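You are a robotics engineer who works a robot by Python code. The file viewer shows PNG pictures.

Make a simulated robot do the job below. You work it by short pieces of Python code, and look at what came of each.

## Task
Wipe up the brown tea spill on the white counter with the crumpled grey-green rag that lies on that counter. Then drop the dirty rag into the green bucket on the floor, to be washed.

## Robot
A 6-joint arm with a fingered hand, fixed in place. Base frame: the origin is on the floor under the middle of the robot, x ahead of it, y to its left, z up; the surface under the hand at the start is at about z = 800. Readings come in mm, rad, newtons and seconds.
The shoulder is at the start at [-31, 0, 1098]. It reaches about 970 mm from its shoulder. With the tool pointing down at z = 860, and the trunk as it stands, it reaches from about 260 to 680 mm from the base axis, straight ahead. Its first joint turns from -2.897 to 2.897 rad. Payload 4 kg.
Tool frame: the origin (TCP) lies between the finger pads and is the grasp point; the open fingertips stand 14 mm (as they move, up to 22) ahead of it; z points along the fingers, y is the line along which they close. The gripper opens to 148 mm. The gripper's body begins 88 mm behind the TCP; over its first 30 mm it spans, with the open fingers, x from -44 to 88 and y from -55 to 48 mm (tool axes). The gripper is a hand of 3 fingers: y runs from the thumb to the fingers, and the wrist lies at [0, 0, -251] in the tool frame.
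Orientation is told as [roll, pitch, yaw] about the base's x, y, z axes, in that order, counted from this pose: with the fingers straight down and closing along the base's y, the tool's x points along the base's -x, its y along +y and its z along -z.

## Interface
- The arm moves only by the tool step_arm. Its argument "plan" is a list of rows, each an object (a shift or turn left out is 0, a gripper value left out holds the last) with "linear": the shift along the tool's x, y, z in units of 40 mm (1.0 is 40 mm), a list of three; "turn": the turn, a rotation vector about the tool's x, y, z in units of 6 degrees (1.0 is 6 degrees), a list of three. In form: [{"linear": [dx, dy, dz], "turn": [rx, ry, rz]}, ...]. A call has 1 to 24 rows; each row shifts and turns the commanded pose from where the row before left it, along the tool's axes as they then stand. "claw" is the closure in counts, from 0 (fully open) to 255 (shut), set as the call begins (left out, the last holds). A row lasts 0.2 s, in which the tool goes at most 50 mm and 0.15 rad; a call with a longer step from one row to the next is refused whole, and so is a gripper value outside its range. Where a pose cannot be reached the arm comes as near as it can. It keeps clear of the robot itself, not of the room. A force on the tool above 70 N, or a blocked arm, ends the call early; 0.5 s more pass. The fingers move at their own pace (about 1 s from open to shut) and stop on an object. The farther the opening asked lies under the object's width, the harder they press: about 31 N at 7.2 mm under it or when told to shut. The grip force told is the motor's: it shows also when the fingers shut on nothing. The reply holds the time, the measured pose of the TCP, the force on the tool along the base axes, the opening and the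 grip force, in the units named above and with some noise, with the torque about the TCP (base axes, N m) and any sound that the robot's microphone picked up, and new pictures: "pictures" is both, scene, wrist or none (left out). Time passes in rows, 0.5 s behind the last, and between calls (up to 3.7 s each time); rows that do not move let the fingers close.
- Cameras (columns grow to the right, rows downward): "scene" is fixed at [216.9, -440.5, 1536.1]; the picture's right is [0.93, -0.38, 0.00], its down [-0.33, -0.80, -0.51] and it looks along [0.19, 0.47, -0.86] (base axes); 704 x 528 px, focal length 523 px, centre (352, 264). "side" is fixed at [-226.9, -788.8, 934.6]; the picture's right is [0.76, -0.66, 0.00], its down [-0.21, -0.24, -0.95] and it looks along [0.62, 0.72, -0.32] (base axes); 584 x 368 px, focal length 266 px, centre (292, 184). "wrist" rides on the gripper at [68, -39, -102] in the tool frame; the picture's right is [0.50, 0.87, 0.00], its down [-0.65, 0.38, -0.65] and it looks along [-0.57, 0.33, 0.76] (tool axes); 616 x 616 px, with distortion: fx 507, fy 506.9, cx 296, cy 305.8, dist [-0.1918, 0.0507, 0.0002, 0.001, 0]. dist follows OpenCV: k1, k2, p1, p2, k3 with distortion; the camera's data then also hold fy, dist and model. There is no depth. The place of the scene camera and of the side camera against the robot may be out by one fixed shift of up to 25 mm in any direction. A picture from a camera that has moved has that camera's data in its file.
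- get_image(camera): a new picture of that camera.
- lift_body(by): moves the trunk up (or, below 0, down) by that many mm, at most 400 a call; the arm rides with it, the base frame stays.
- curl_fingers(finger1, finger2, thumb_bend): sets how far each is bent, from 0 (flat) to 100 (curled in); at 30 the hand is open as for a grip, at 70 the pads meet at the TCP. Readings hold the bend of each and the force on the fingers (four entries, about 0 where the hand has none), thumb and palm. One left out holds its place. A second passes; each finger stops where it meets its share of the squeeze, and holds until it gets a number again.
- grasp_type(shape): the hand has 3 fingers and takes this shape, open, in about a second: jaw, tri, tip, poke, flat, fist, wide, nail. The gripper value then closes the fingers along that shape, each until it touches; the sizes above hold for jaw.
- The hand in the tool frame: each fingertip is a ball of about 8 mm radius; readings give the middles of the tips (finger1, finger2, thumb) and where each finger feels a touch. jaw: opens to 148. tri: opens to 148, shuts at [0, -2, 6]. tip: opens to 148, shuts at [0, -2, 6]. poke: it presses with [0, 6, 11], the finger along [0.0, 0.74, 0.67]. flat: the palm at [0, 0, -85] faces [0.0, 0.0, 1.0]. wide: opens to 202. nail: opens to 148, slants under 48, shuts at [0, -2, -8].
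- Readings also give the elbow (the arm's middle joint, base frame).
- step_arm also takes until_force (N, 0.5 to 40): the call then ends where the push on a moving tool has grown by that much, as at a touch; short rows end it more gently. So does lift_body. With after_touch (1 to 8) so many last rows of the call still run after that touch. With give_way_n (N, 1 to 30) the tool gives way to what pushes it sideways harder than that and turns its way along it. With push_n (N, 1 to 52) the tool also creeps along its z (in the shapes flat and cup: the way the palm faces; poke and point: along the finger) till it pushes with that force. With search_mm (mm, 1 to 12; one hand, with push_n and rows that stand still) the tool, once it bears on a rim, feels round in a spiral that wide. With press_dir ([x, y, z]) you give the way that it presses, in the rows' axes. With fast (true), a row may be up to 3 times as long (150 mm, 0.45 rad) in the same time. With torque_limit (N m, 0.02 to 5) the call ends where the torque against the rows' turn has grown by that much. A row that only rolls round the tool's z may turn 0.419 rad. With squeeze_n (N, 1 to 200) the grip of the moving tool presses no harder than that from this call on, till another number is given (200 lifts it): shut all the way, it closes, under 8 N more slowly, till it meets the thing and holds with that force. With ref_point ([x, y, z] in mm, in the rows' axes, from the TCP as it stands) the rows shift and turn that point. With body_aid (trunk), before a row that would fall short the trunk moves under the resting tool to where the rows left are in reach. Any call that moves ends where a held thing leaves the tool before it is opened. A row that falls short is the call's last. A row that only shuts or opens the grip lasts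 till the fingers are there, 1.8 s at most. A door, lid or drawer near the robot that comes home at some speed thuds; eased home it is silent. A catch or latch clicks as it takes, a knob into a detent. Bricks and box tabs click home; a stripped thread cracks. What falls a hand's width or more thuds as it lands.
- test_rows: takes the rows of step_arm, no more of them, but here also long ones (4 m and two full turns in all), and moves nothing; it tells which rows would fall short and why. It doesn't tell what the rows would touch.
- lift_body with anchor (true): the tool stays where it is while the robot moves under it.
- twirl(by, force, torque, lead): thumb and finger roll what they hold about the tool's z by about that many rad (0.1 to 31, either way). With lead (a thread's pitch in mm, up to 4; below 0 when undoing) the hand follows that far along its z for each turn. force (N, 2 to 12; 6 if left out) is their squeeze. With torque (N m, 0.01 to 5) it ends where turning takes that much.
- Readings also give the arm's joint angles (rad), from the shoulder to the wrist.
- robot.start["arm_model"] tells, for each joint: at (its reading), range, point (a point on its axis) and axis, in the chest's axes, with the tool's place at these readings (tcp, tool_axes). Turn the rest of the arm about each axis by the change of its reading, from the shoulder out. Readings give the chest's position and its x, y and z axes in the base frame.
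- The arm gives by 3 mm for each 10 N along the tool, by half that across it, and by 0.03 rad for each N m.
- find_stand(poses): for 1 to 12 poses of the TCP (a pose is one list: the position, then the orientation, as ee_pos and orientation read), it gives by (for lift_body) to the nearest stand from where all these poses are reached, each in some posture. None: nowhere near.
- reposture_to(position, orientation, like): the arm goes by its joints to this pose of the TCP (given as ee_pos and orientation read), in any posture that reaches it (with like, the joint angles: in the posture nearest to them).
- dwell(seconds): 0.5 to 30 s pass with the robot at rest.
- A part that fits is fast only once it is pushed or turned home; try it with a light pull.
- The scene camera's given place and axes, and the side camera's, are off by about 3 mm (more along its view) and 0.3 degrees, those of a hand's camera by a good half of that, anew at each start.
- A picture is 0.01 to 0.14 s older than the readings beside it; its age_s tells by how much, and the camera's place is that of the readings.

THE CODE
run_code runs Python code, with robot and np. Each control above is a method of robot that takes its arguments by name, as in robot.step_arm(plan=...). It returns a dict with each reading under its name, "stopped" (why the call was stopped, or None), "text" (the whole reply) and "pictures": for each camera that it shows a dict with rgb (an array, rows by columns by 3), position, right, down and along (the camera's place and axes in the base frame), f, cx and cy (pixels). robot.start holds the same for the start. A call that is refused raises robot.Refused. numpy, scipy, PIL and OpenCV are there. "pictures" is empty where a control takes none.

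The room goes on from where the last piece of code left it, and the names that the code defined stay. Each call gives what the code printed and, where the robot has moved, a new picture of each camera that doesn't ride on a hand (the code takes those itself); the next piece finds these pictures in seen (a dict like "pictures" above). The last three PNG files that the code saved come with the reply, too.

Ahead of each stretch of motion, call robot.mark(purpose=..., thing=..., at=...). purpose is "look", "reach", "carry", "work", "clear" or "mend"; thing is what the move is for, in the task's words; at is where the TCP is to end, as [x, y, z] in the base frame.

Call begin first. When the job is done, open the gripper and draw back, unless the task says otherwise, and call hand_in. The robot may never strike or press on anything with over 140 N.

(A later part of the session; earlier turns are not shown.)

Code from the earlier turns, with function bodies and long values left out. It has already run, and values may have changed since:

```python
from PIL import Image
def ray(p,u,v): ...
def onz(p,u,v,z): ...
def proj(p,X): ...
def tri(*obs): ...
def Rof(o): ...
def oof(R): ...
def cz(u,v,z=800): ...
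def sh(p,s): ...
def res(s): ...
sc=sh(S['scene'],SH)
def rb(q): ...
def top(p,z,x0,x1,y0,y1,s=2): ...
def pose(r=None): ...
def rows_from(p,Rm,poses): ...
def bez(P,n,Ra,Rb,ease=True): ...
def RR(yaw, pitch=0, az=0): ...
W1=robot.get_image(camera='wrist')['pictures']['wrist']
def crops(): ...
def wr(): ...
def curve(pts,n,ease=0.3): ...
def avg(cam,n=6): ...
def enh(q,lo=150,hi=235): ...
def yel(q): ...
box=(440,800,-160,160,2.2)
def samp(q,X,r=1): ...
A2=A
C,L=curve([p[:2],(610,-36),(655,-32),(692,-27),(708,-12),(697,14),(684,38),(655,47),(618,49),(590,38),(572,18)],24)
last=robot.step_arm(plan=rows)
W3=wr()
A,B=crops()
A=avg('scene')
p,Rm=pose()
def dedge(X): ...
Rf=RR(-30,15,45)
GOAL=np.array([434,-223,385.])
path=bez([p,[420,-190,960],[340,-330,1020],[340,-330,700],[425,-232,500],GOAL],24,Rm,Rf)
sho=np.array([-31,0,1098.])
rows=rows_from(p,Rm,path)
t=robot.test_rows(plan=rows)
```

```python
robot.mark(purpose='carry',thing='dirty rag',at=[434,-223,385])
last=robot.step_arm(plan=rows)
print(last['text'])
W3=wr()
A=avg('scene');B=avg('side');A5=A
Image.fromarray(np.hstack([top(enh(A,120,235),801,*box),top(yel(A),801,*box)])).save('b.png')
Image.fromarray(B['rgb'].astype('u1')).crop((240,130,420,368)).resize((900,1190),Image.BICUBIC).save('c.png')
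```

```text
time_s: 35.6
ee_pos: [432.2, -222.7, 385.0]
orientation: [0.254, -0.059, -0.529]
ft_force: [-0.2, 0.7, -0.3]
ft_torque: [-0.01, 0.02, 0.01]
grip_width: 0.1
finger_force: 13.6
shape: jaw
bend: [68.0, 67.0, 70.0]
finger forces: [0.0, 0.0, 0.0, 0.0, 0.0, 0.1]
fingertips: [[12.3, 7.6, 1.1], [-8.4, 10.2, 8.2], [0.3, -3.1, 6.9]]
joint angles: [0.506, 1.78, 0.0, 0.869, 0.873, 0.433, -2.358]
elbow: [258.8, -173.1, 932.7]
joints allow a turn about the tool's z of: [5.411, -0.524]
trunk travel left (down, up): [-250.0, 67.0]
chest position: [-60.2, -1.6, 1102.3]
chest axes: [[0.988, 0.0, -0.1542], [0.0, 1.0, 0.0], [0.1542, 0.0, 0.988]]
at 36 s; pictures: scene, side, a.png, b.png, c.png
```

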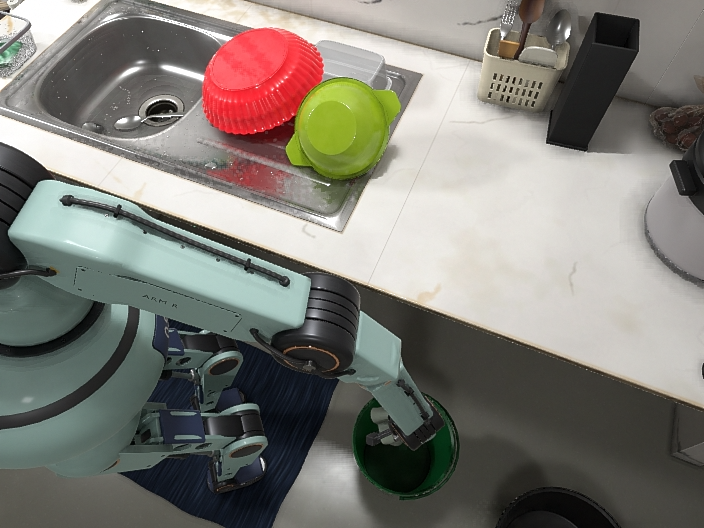

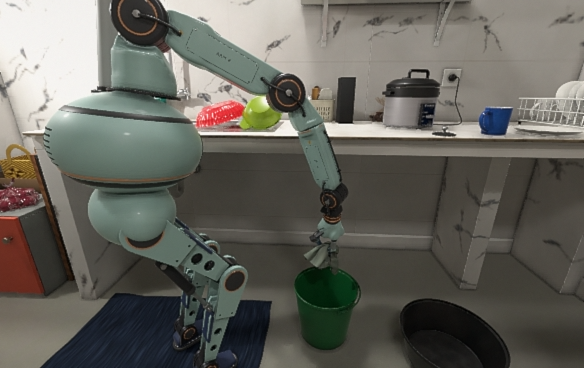

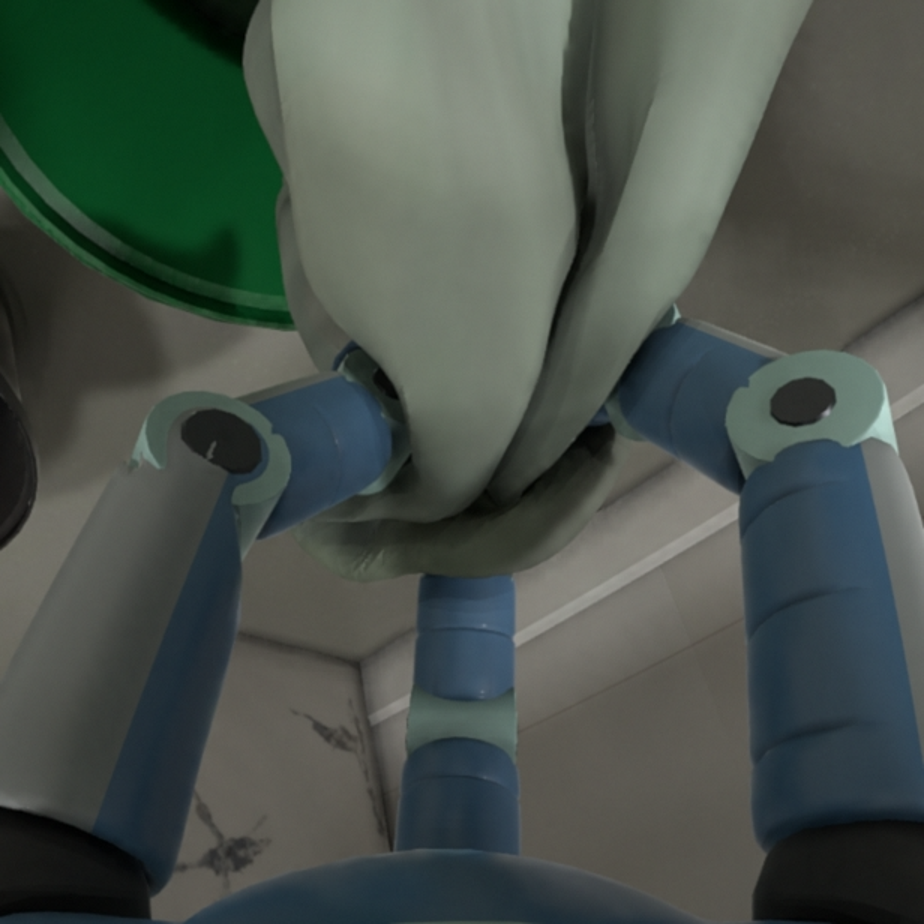

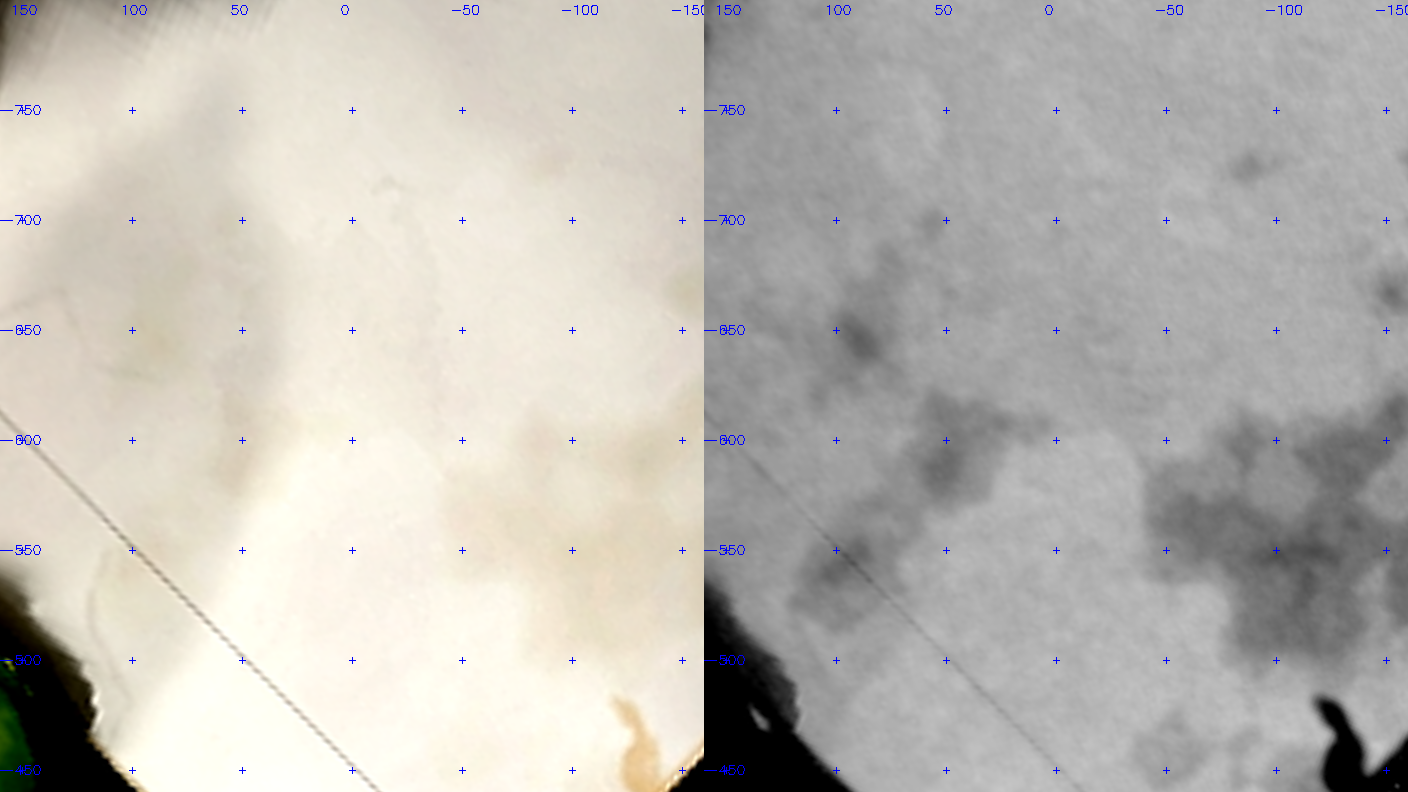

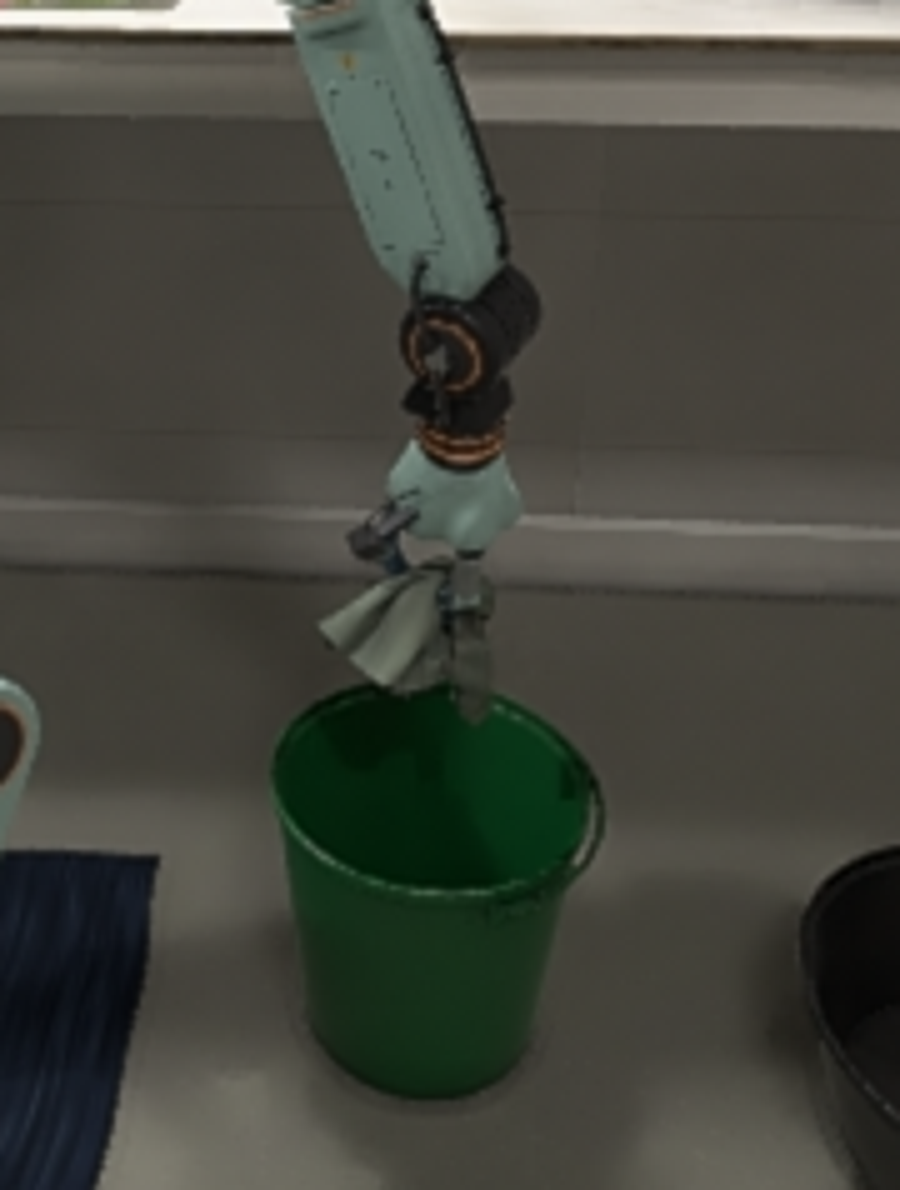

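```python
for u,v in [(20,200),(100,265),(200,305),(285,323)]:
    X=onz(W3,u/1.5,v/1.5,228);print('rim',X,np.hypot(X[0]-425.5,X[1]+221.5))
print('wing',tri((B,240+320/5-.5,130+628/5-.5),(A,372,411)))
for X in [(450,-130,801),(455,-130,801),(430,-100,801),(645,9,801)]:
    print(X,samp(sc,X,0),samp(A,X,0))
Image.fromarray(np.clip(A['rgb']*1.5,0,255).astype('u1')).crop((330,370,490,520)).resize((1120,1050),Image.BICUBIC).save('a.png')
Image.fromarray(A['rgb'].astype('u1')).crop((0,0,704,340)).resize((1760,850),Image.BICUBIC).save('b.png')
Image.fromarray(W1['rgb']).crop((0,0,150,150)).resize((750,750),Image.BICUBIC).save('c.png')
```

```text
rim [ 469.3 -338.2  228. ] 124.65357787658255
rim [ 500.8 -318.7  228. ] 122.98927577835046
rim [ 525.7 -286.2  228. ] 119.2722679895563
rim [ 540.3 -254.5  228. ] 119.45753742734273
wing (array([ 363.4, -157.5,  355.4]), [2.1, 2.1])
(450, -130, 801) [223. 209. 187.] [226.  211.7 189.7]
(455, -130, 801) [224. 209. 186.] [226.7 211.7 189. ]
(430, -100, 801) [231. 227. 223.] [235.3 232.3 227. ]
(645, 9, 801) [187. 172. 137.] [230.5 227.3 220.8]
at 36 s; pictures: a.png, b.png, c.png
```

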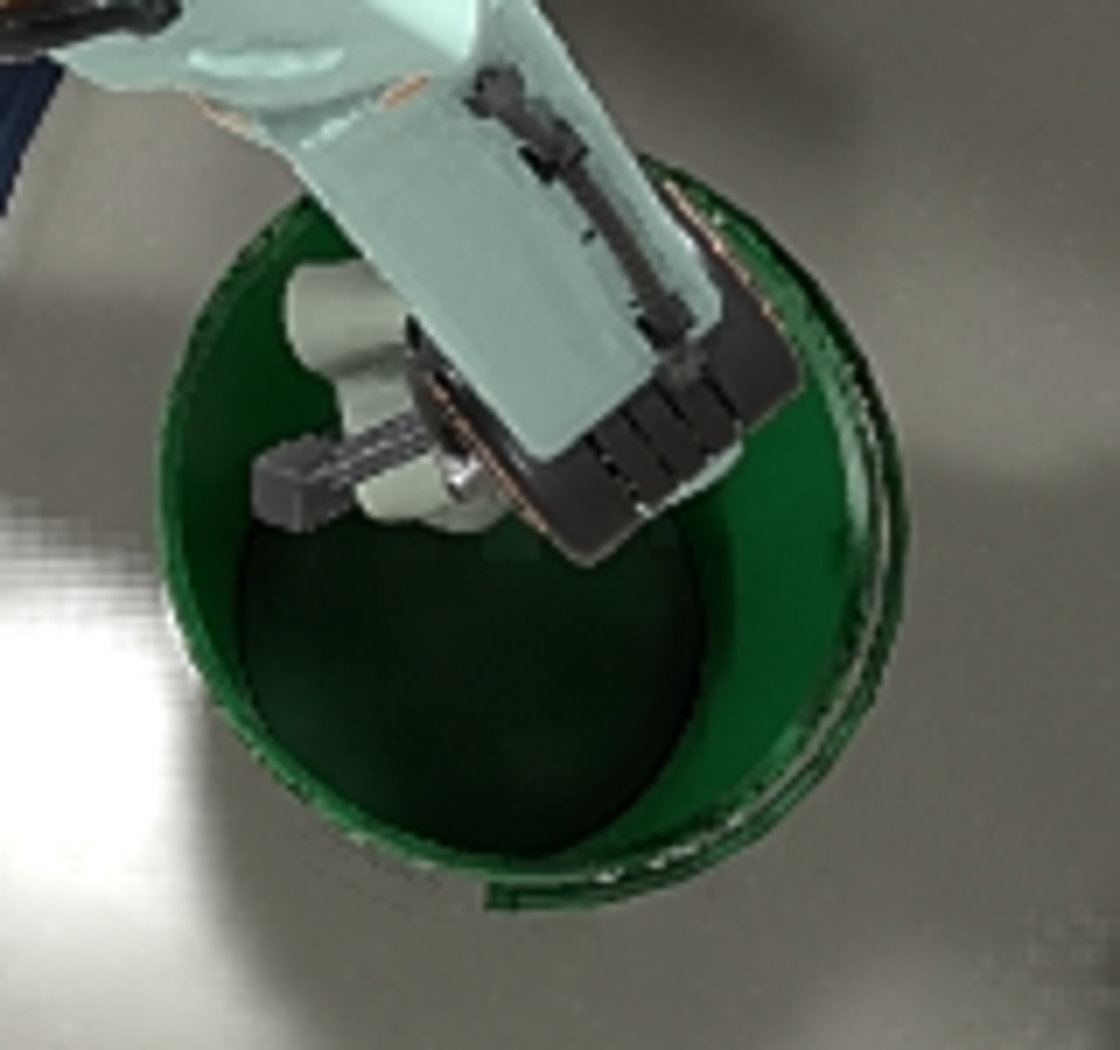

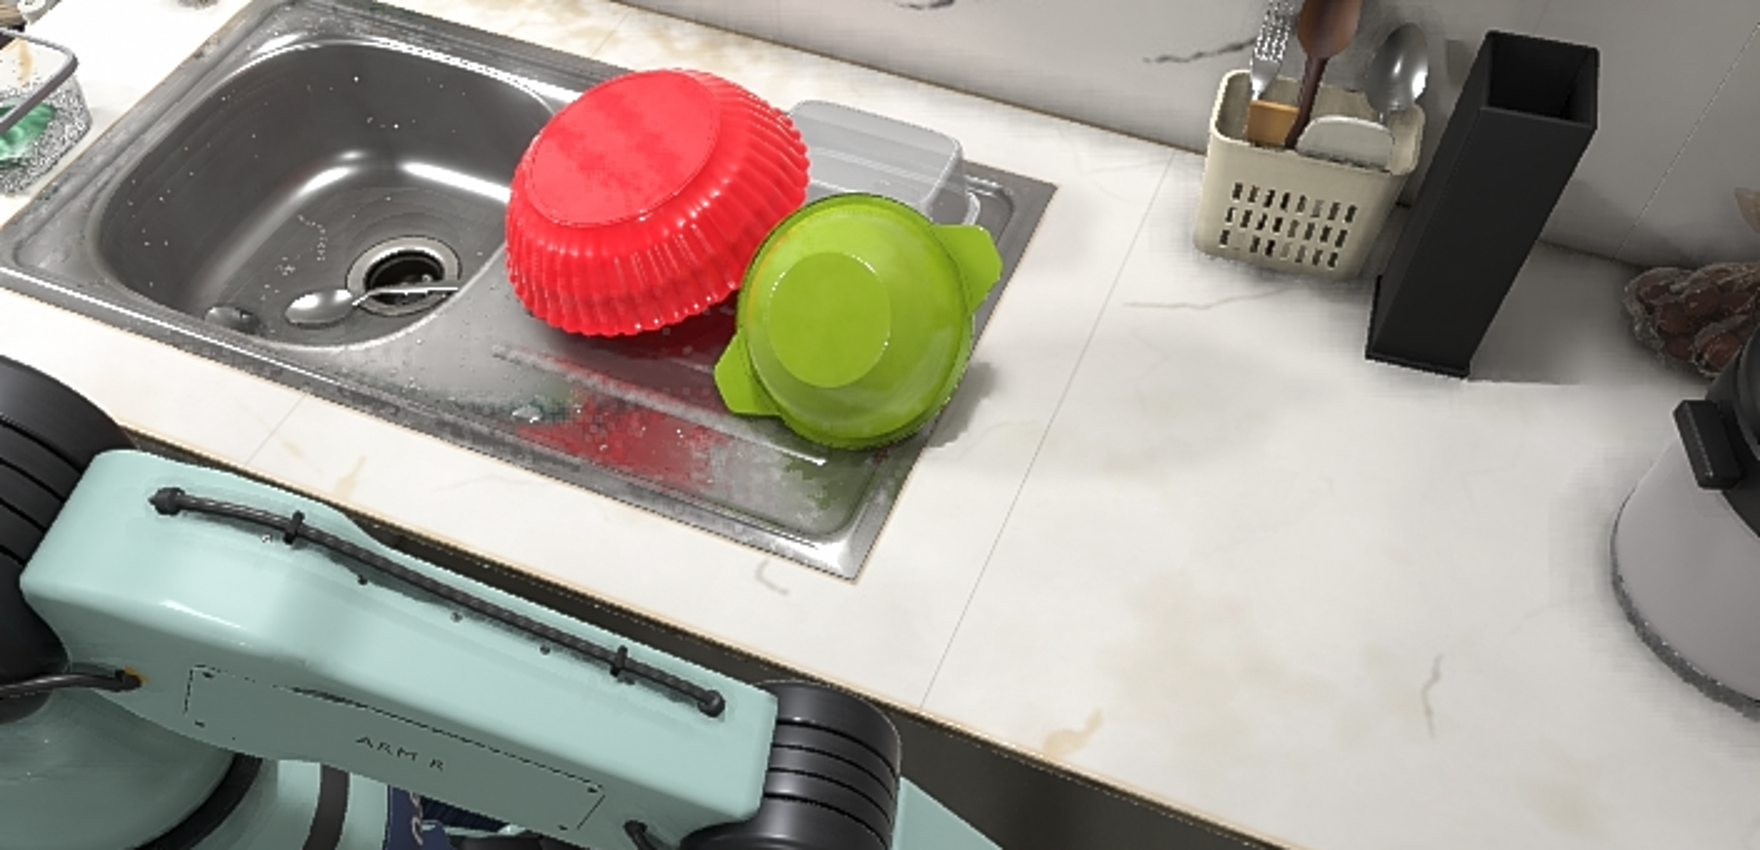

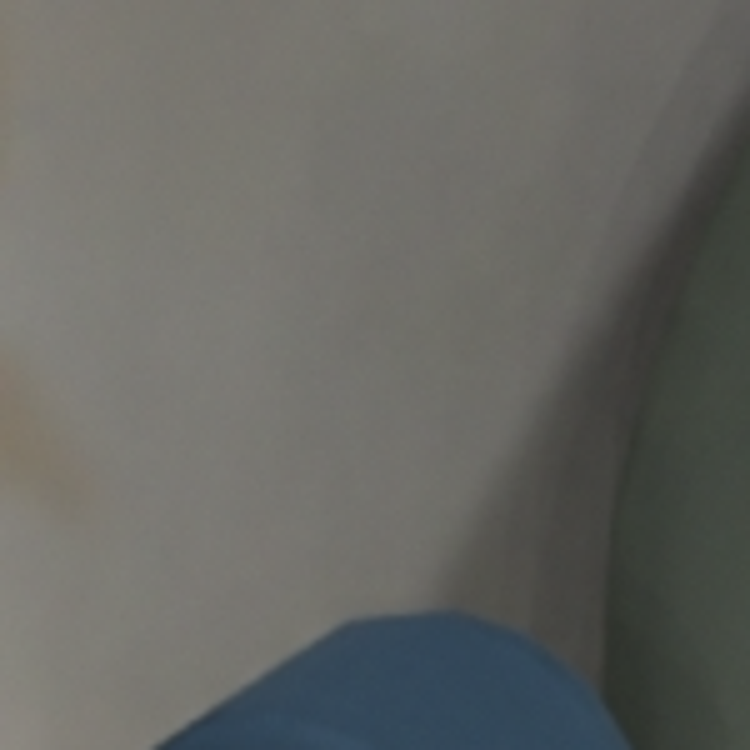

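```python
robot.mark(purpose='clear',thing='dirty rag',at=[432,-223,385])
last=robot.step_arm(plan=[{}]*4,claw=0)
print(last['text'])
W3=wr()
A=avg('scene',3);B=avg('side',3)
Image.fromarray(np.clip(A['rgb']*1.5,0,255).astype('u1')).crop((330,370,490,520)).resize((1120,1050),Image.BICUBIC).save('b.png')
Image.fromarray(B['rgb'].astype('u1')).crop((240,130,420,368)).resize((900,1190),Image.BICUBIC).save('c.png')
```

```text
time_s: 38.2
ee_pos: [432.3, -222.8, 385.3]
orientation: [0.254, -0.06, -0.532]
ft_force: [-0.8, -0.7, -0.3]
mean force: [-0.19, 0.11, -0.16]
ft_torque: [-0.01, -0.02, 0.0]
grip_width: 147.2
finger_force: 0.0
shape: jaw
bend: [30.0, 30.0, 31.0]
finger forces: [0.0, 0.1, 0.1, 0.0, 0.1, 0.0]
fingertips: [[69.6, 40.9, 5.7], [-71.7, 40.7, 5.7], [-0.4, -81.9, 5.8]]
joint angles: [0.506, 1.778, 0.0, 0.871, 0.876, 0.431, -2.363]
elbow: [261.4, -175.8, 939.7]
joints allow a turn about the tool's z of: [5.411, -0.524]
trunk travel left (down, up): [-250.0, 67.0]
chest position: [-60.2, -1.6, 1102.3]
chest axes: [[0.988, 0.0, -0.1542], [0.0, 1.0, 0.0], [0.1542, 0.0, 0.988]]
at 38 s; pictures: scene, side, a.png, b.png, c.png
```

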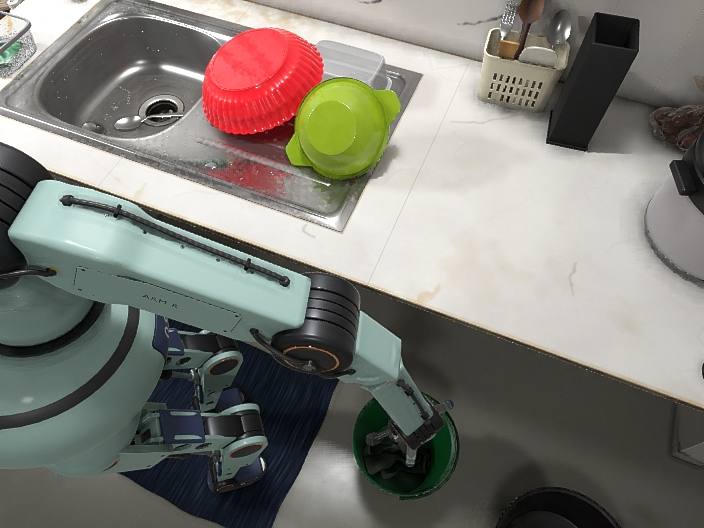

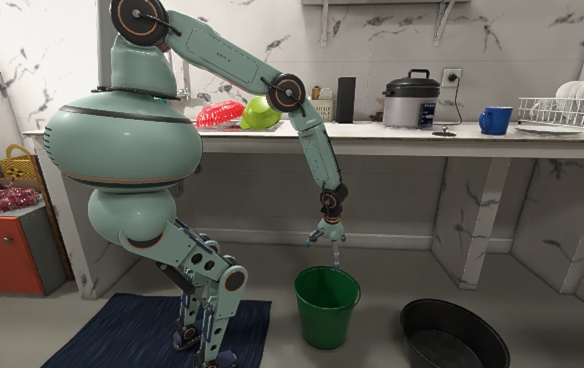

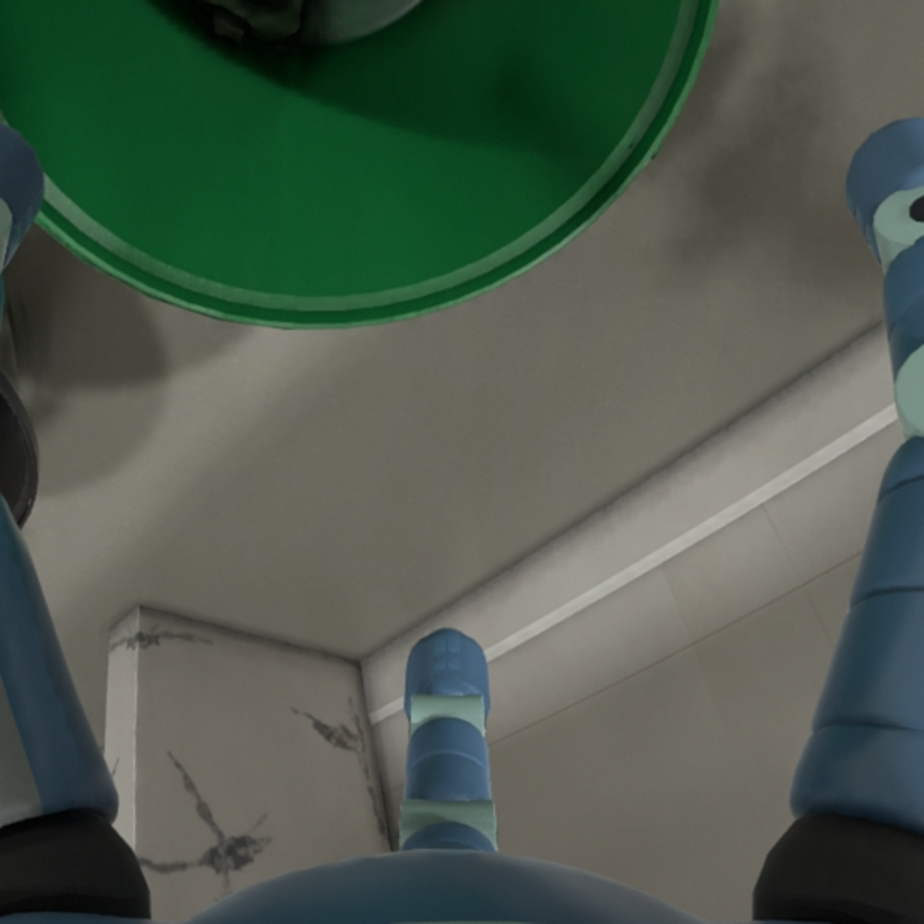

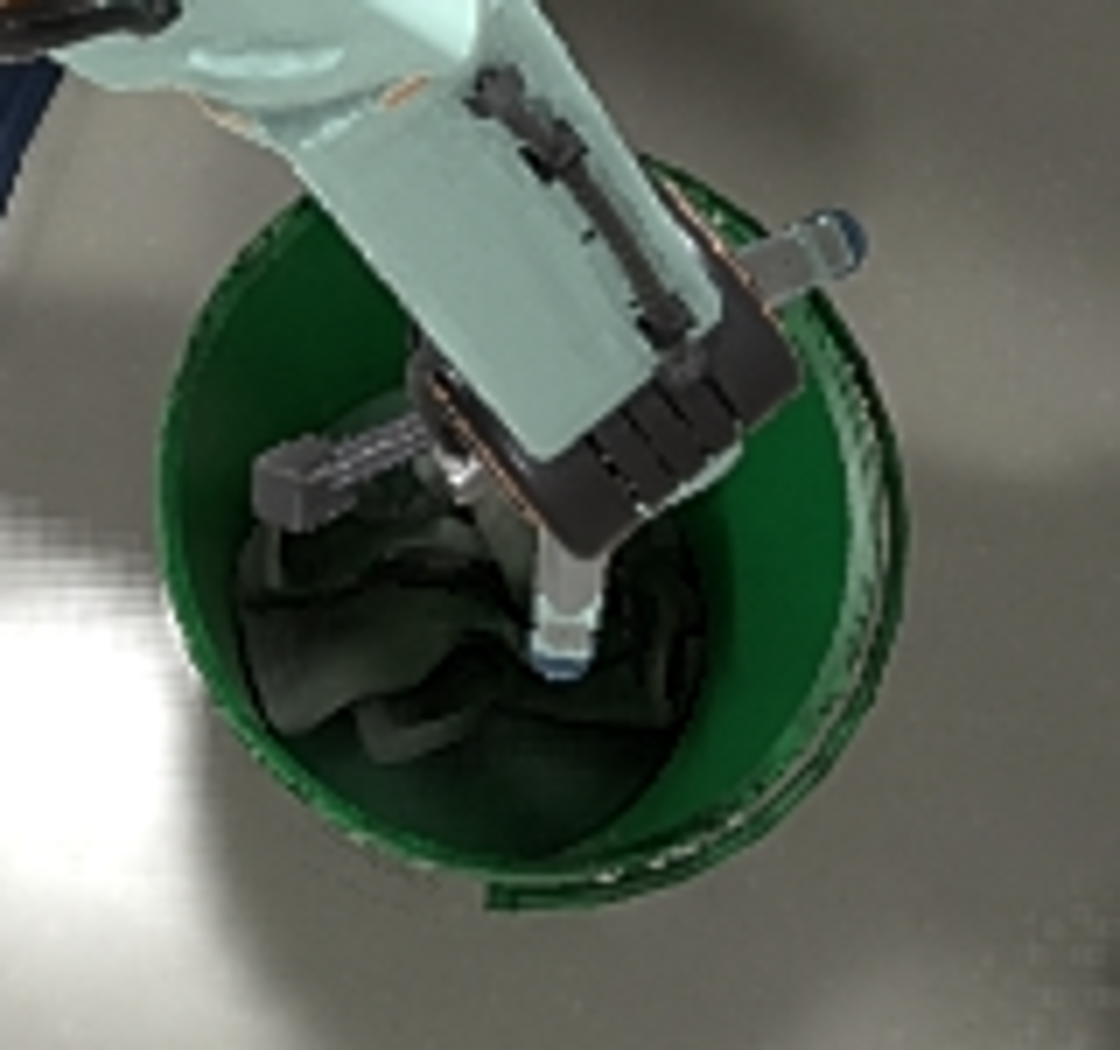

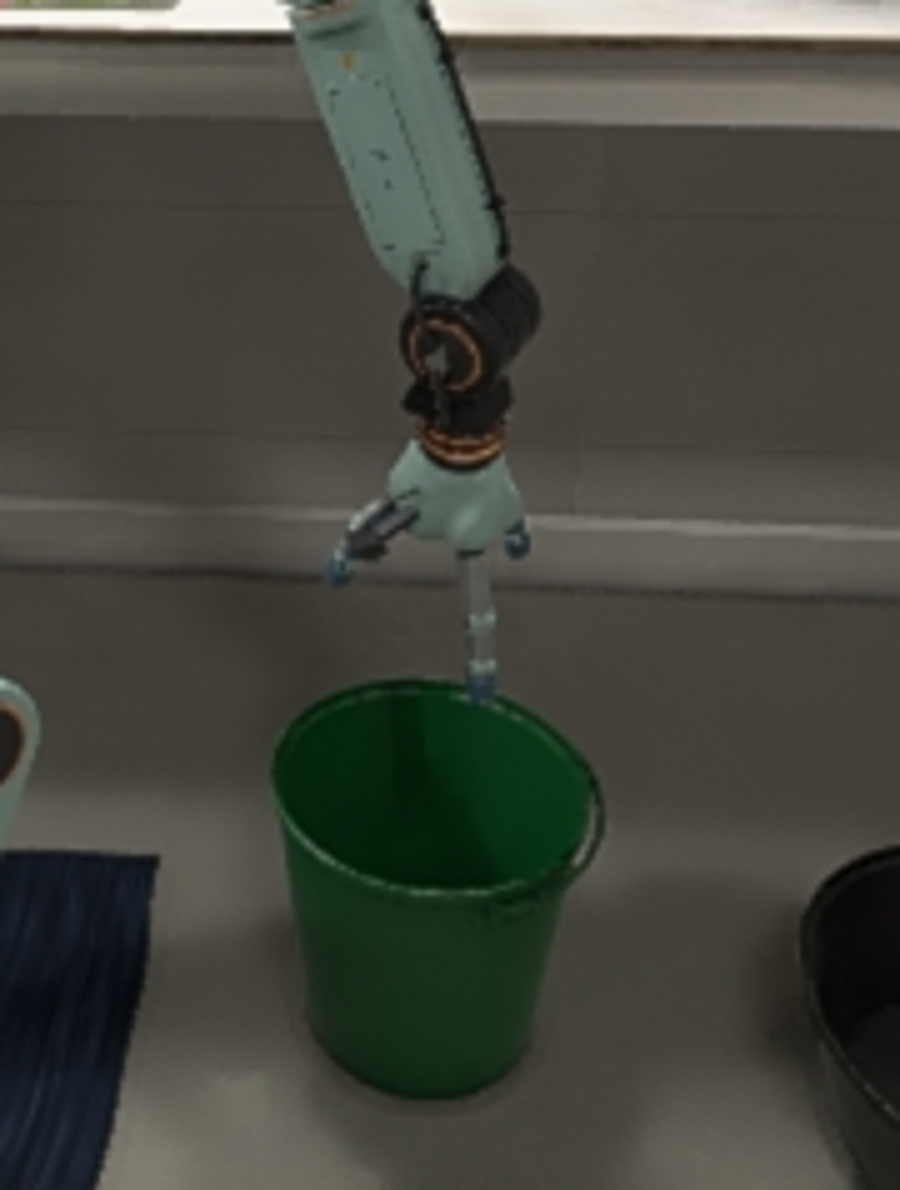

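```python
p,Rm=pose()
robot.mark(purpose='clear',thing='green bucket',at=[385,-275,570])
path=bez([p,[420,-236,470],[385,-275,570]],7,Rm,Rm)
rows=rows_from(p,Rm,path)
t=robot.test_rows(plan=rows);assert 'every row' in t['text'],t['text']
last=robot.step_arm(plan=rows)
print(last['text'])
A=avg('scene',3)
d=np.abs(A['rgb']-sc['rgb'].astype('f4')).mean(2)
Image.fromarray(np.clip(d*4,0,255).astype('u1')).resize((1056,792)).save('a.png')
```

```text
time_s: 40.0
ee_pos: [384.6, -274.5, 568.6]
orientation: [0.254, -0.063, -0.531]
ft_force: [0.2, 0.2, 0.7]
ft_torque: [-0.04, -0.01, 0.0]
grip_width: 147.2
finger_force: 0.0
shape: jaw
bend: [30.0, 30.0, 31.0]
finger forces: [0.0, 0.1, 0.1, 0.1, 0.1, 0.1]
fingertips: [[69.6, 40.9, 5.7], [-71.7, 40.7, 5.7], [-0.4, -81.9, 5.8]]
joint angles: [0.663, 1.243, 0.0, 1.55, 1.084, 0.403, -2.747]
elbow: [266.2, -227.0, 1136.6]
joints allow a turn about the tool's z of: [5.76, -0.175]
trunk travel left (down, up): [-250.0, 67.0]
chest position: [-60.3, -1.6, 1102.2]
chest axes: [[0.9881, 0.0, -0.1541], [0.0, 1.0, 0.0], [0.1541, 0.0, 0.9881]]
at 40 s; pictures: scene, side, a.png
```

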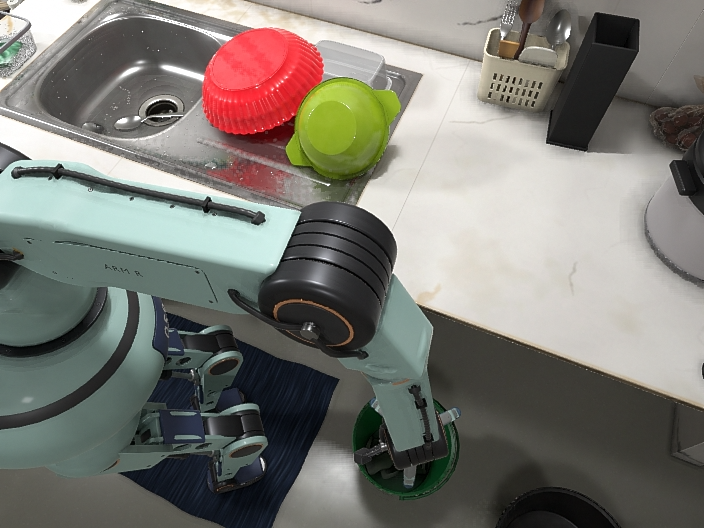

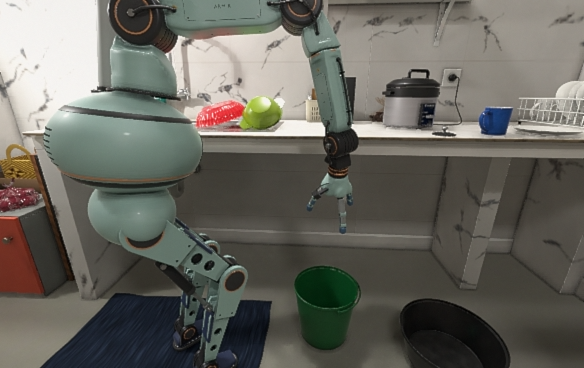

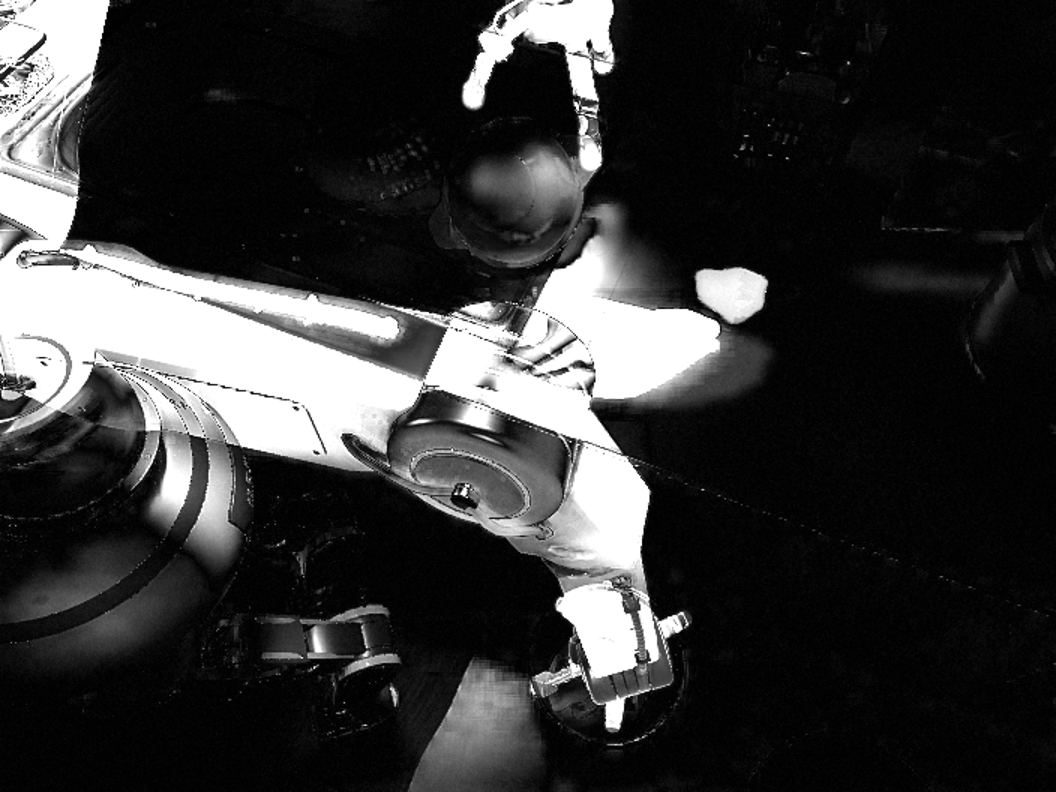

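Request:
hand_in()

```text
Handed in.
```

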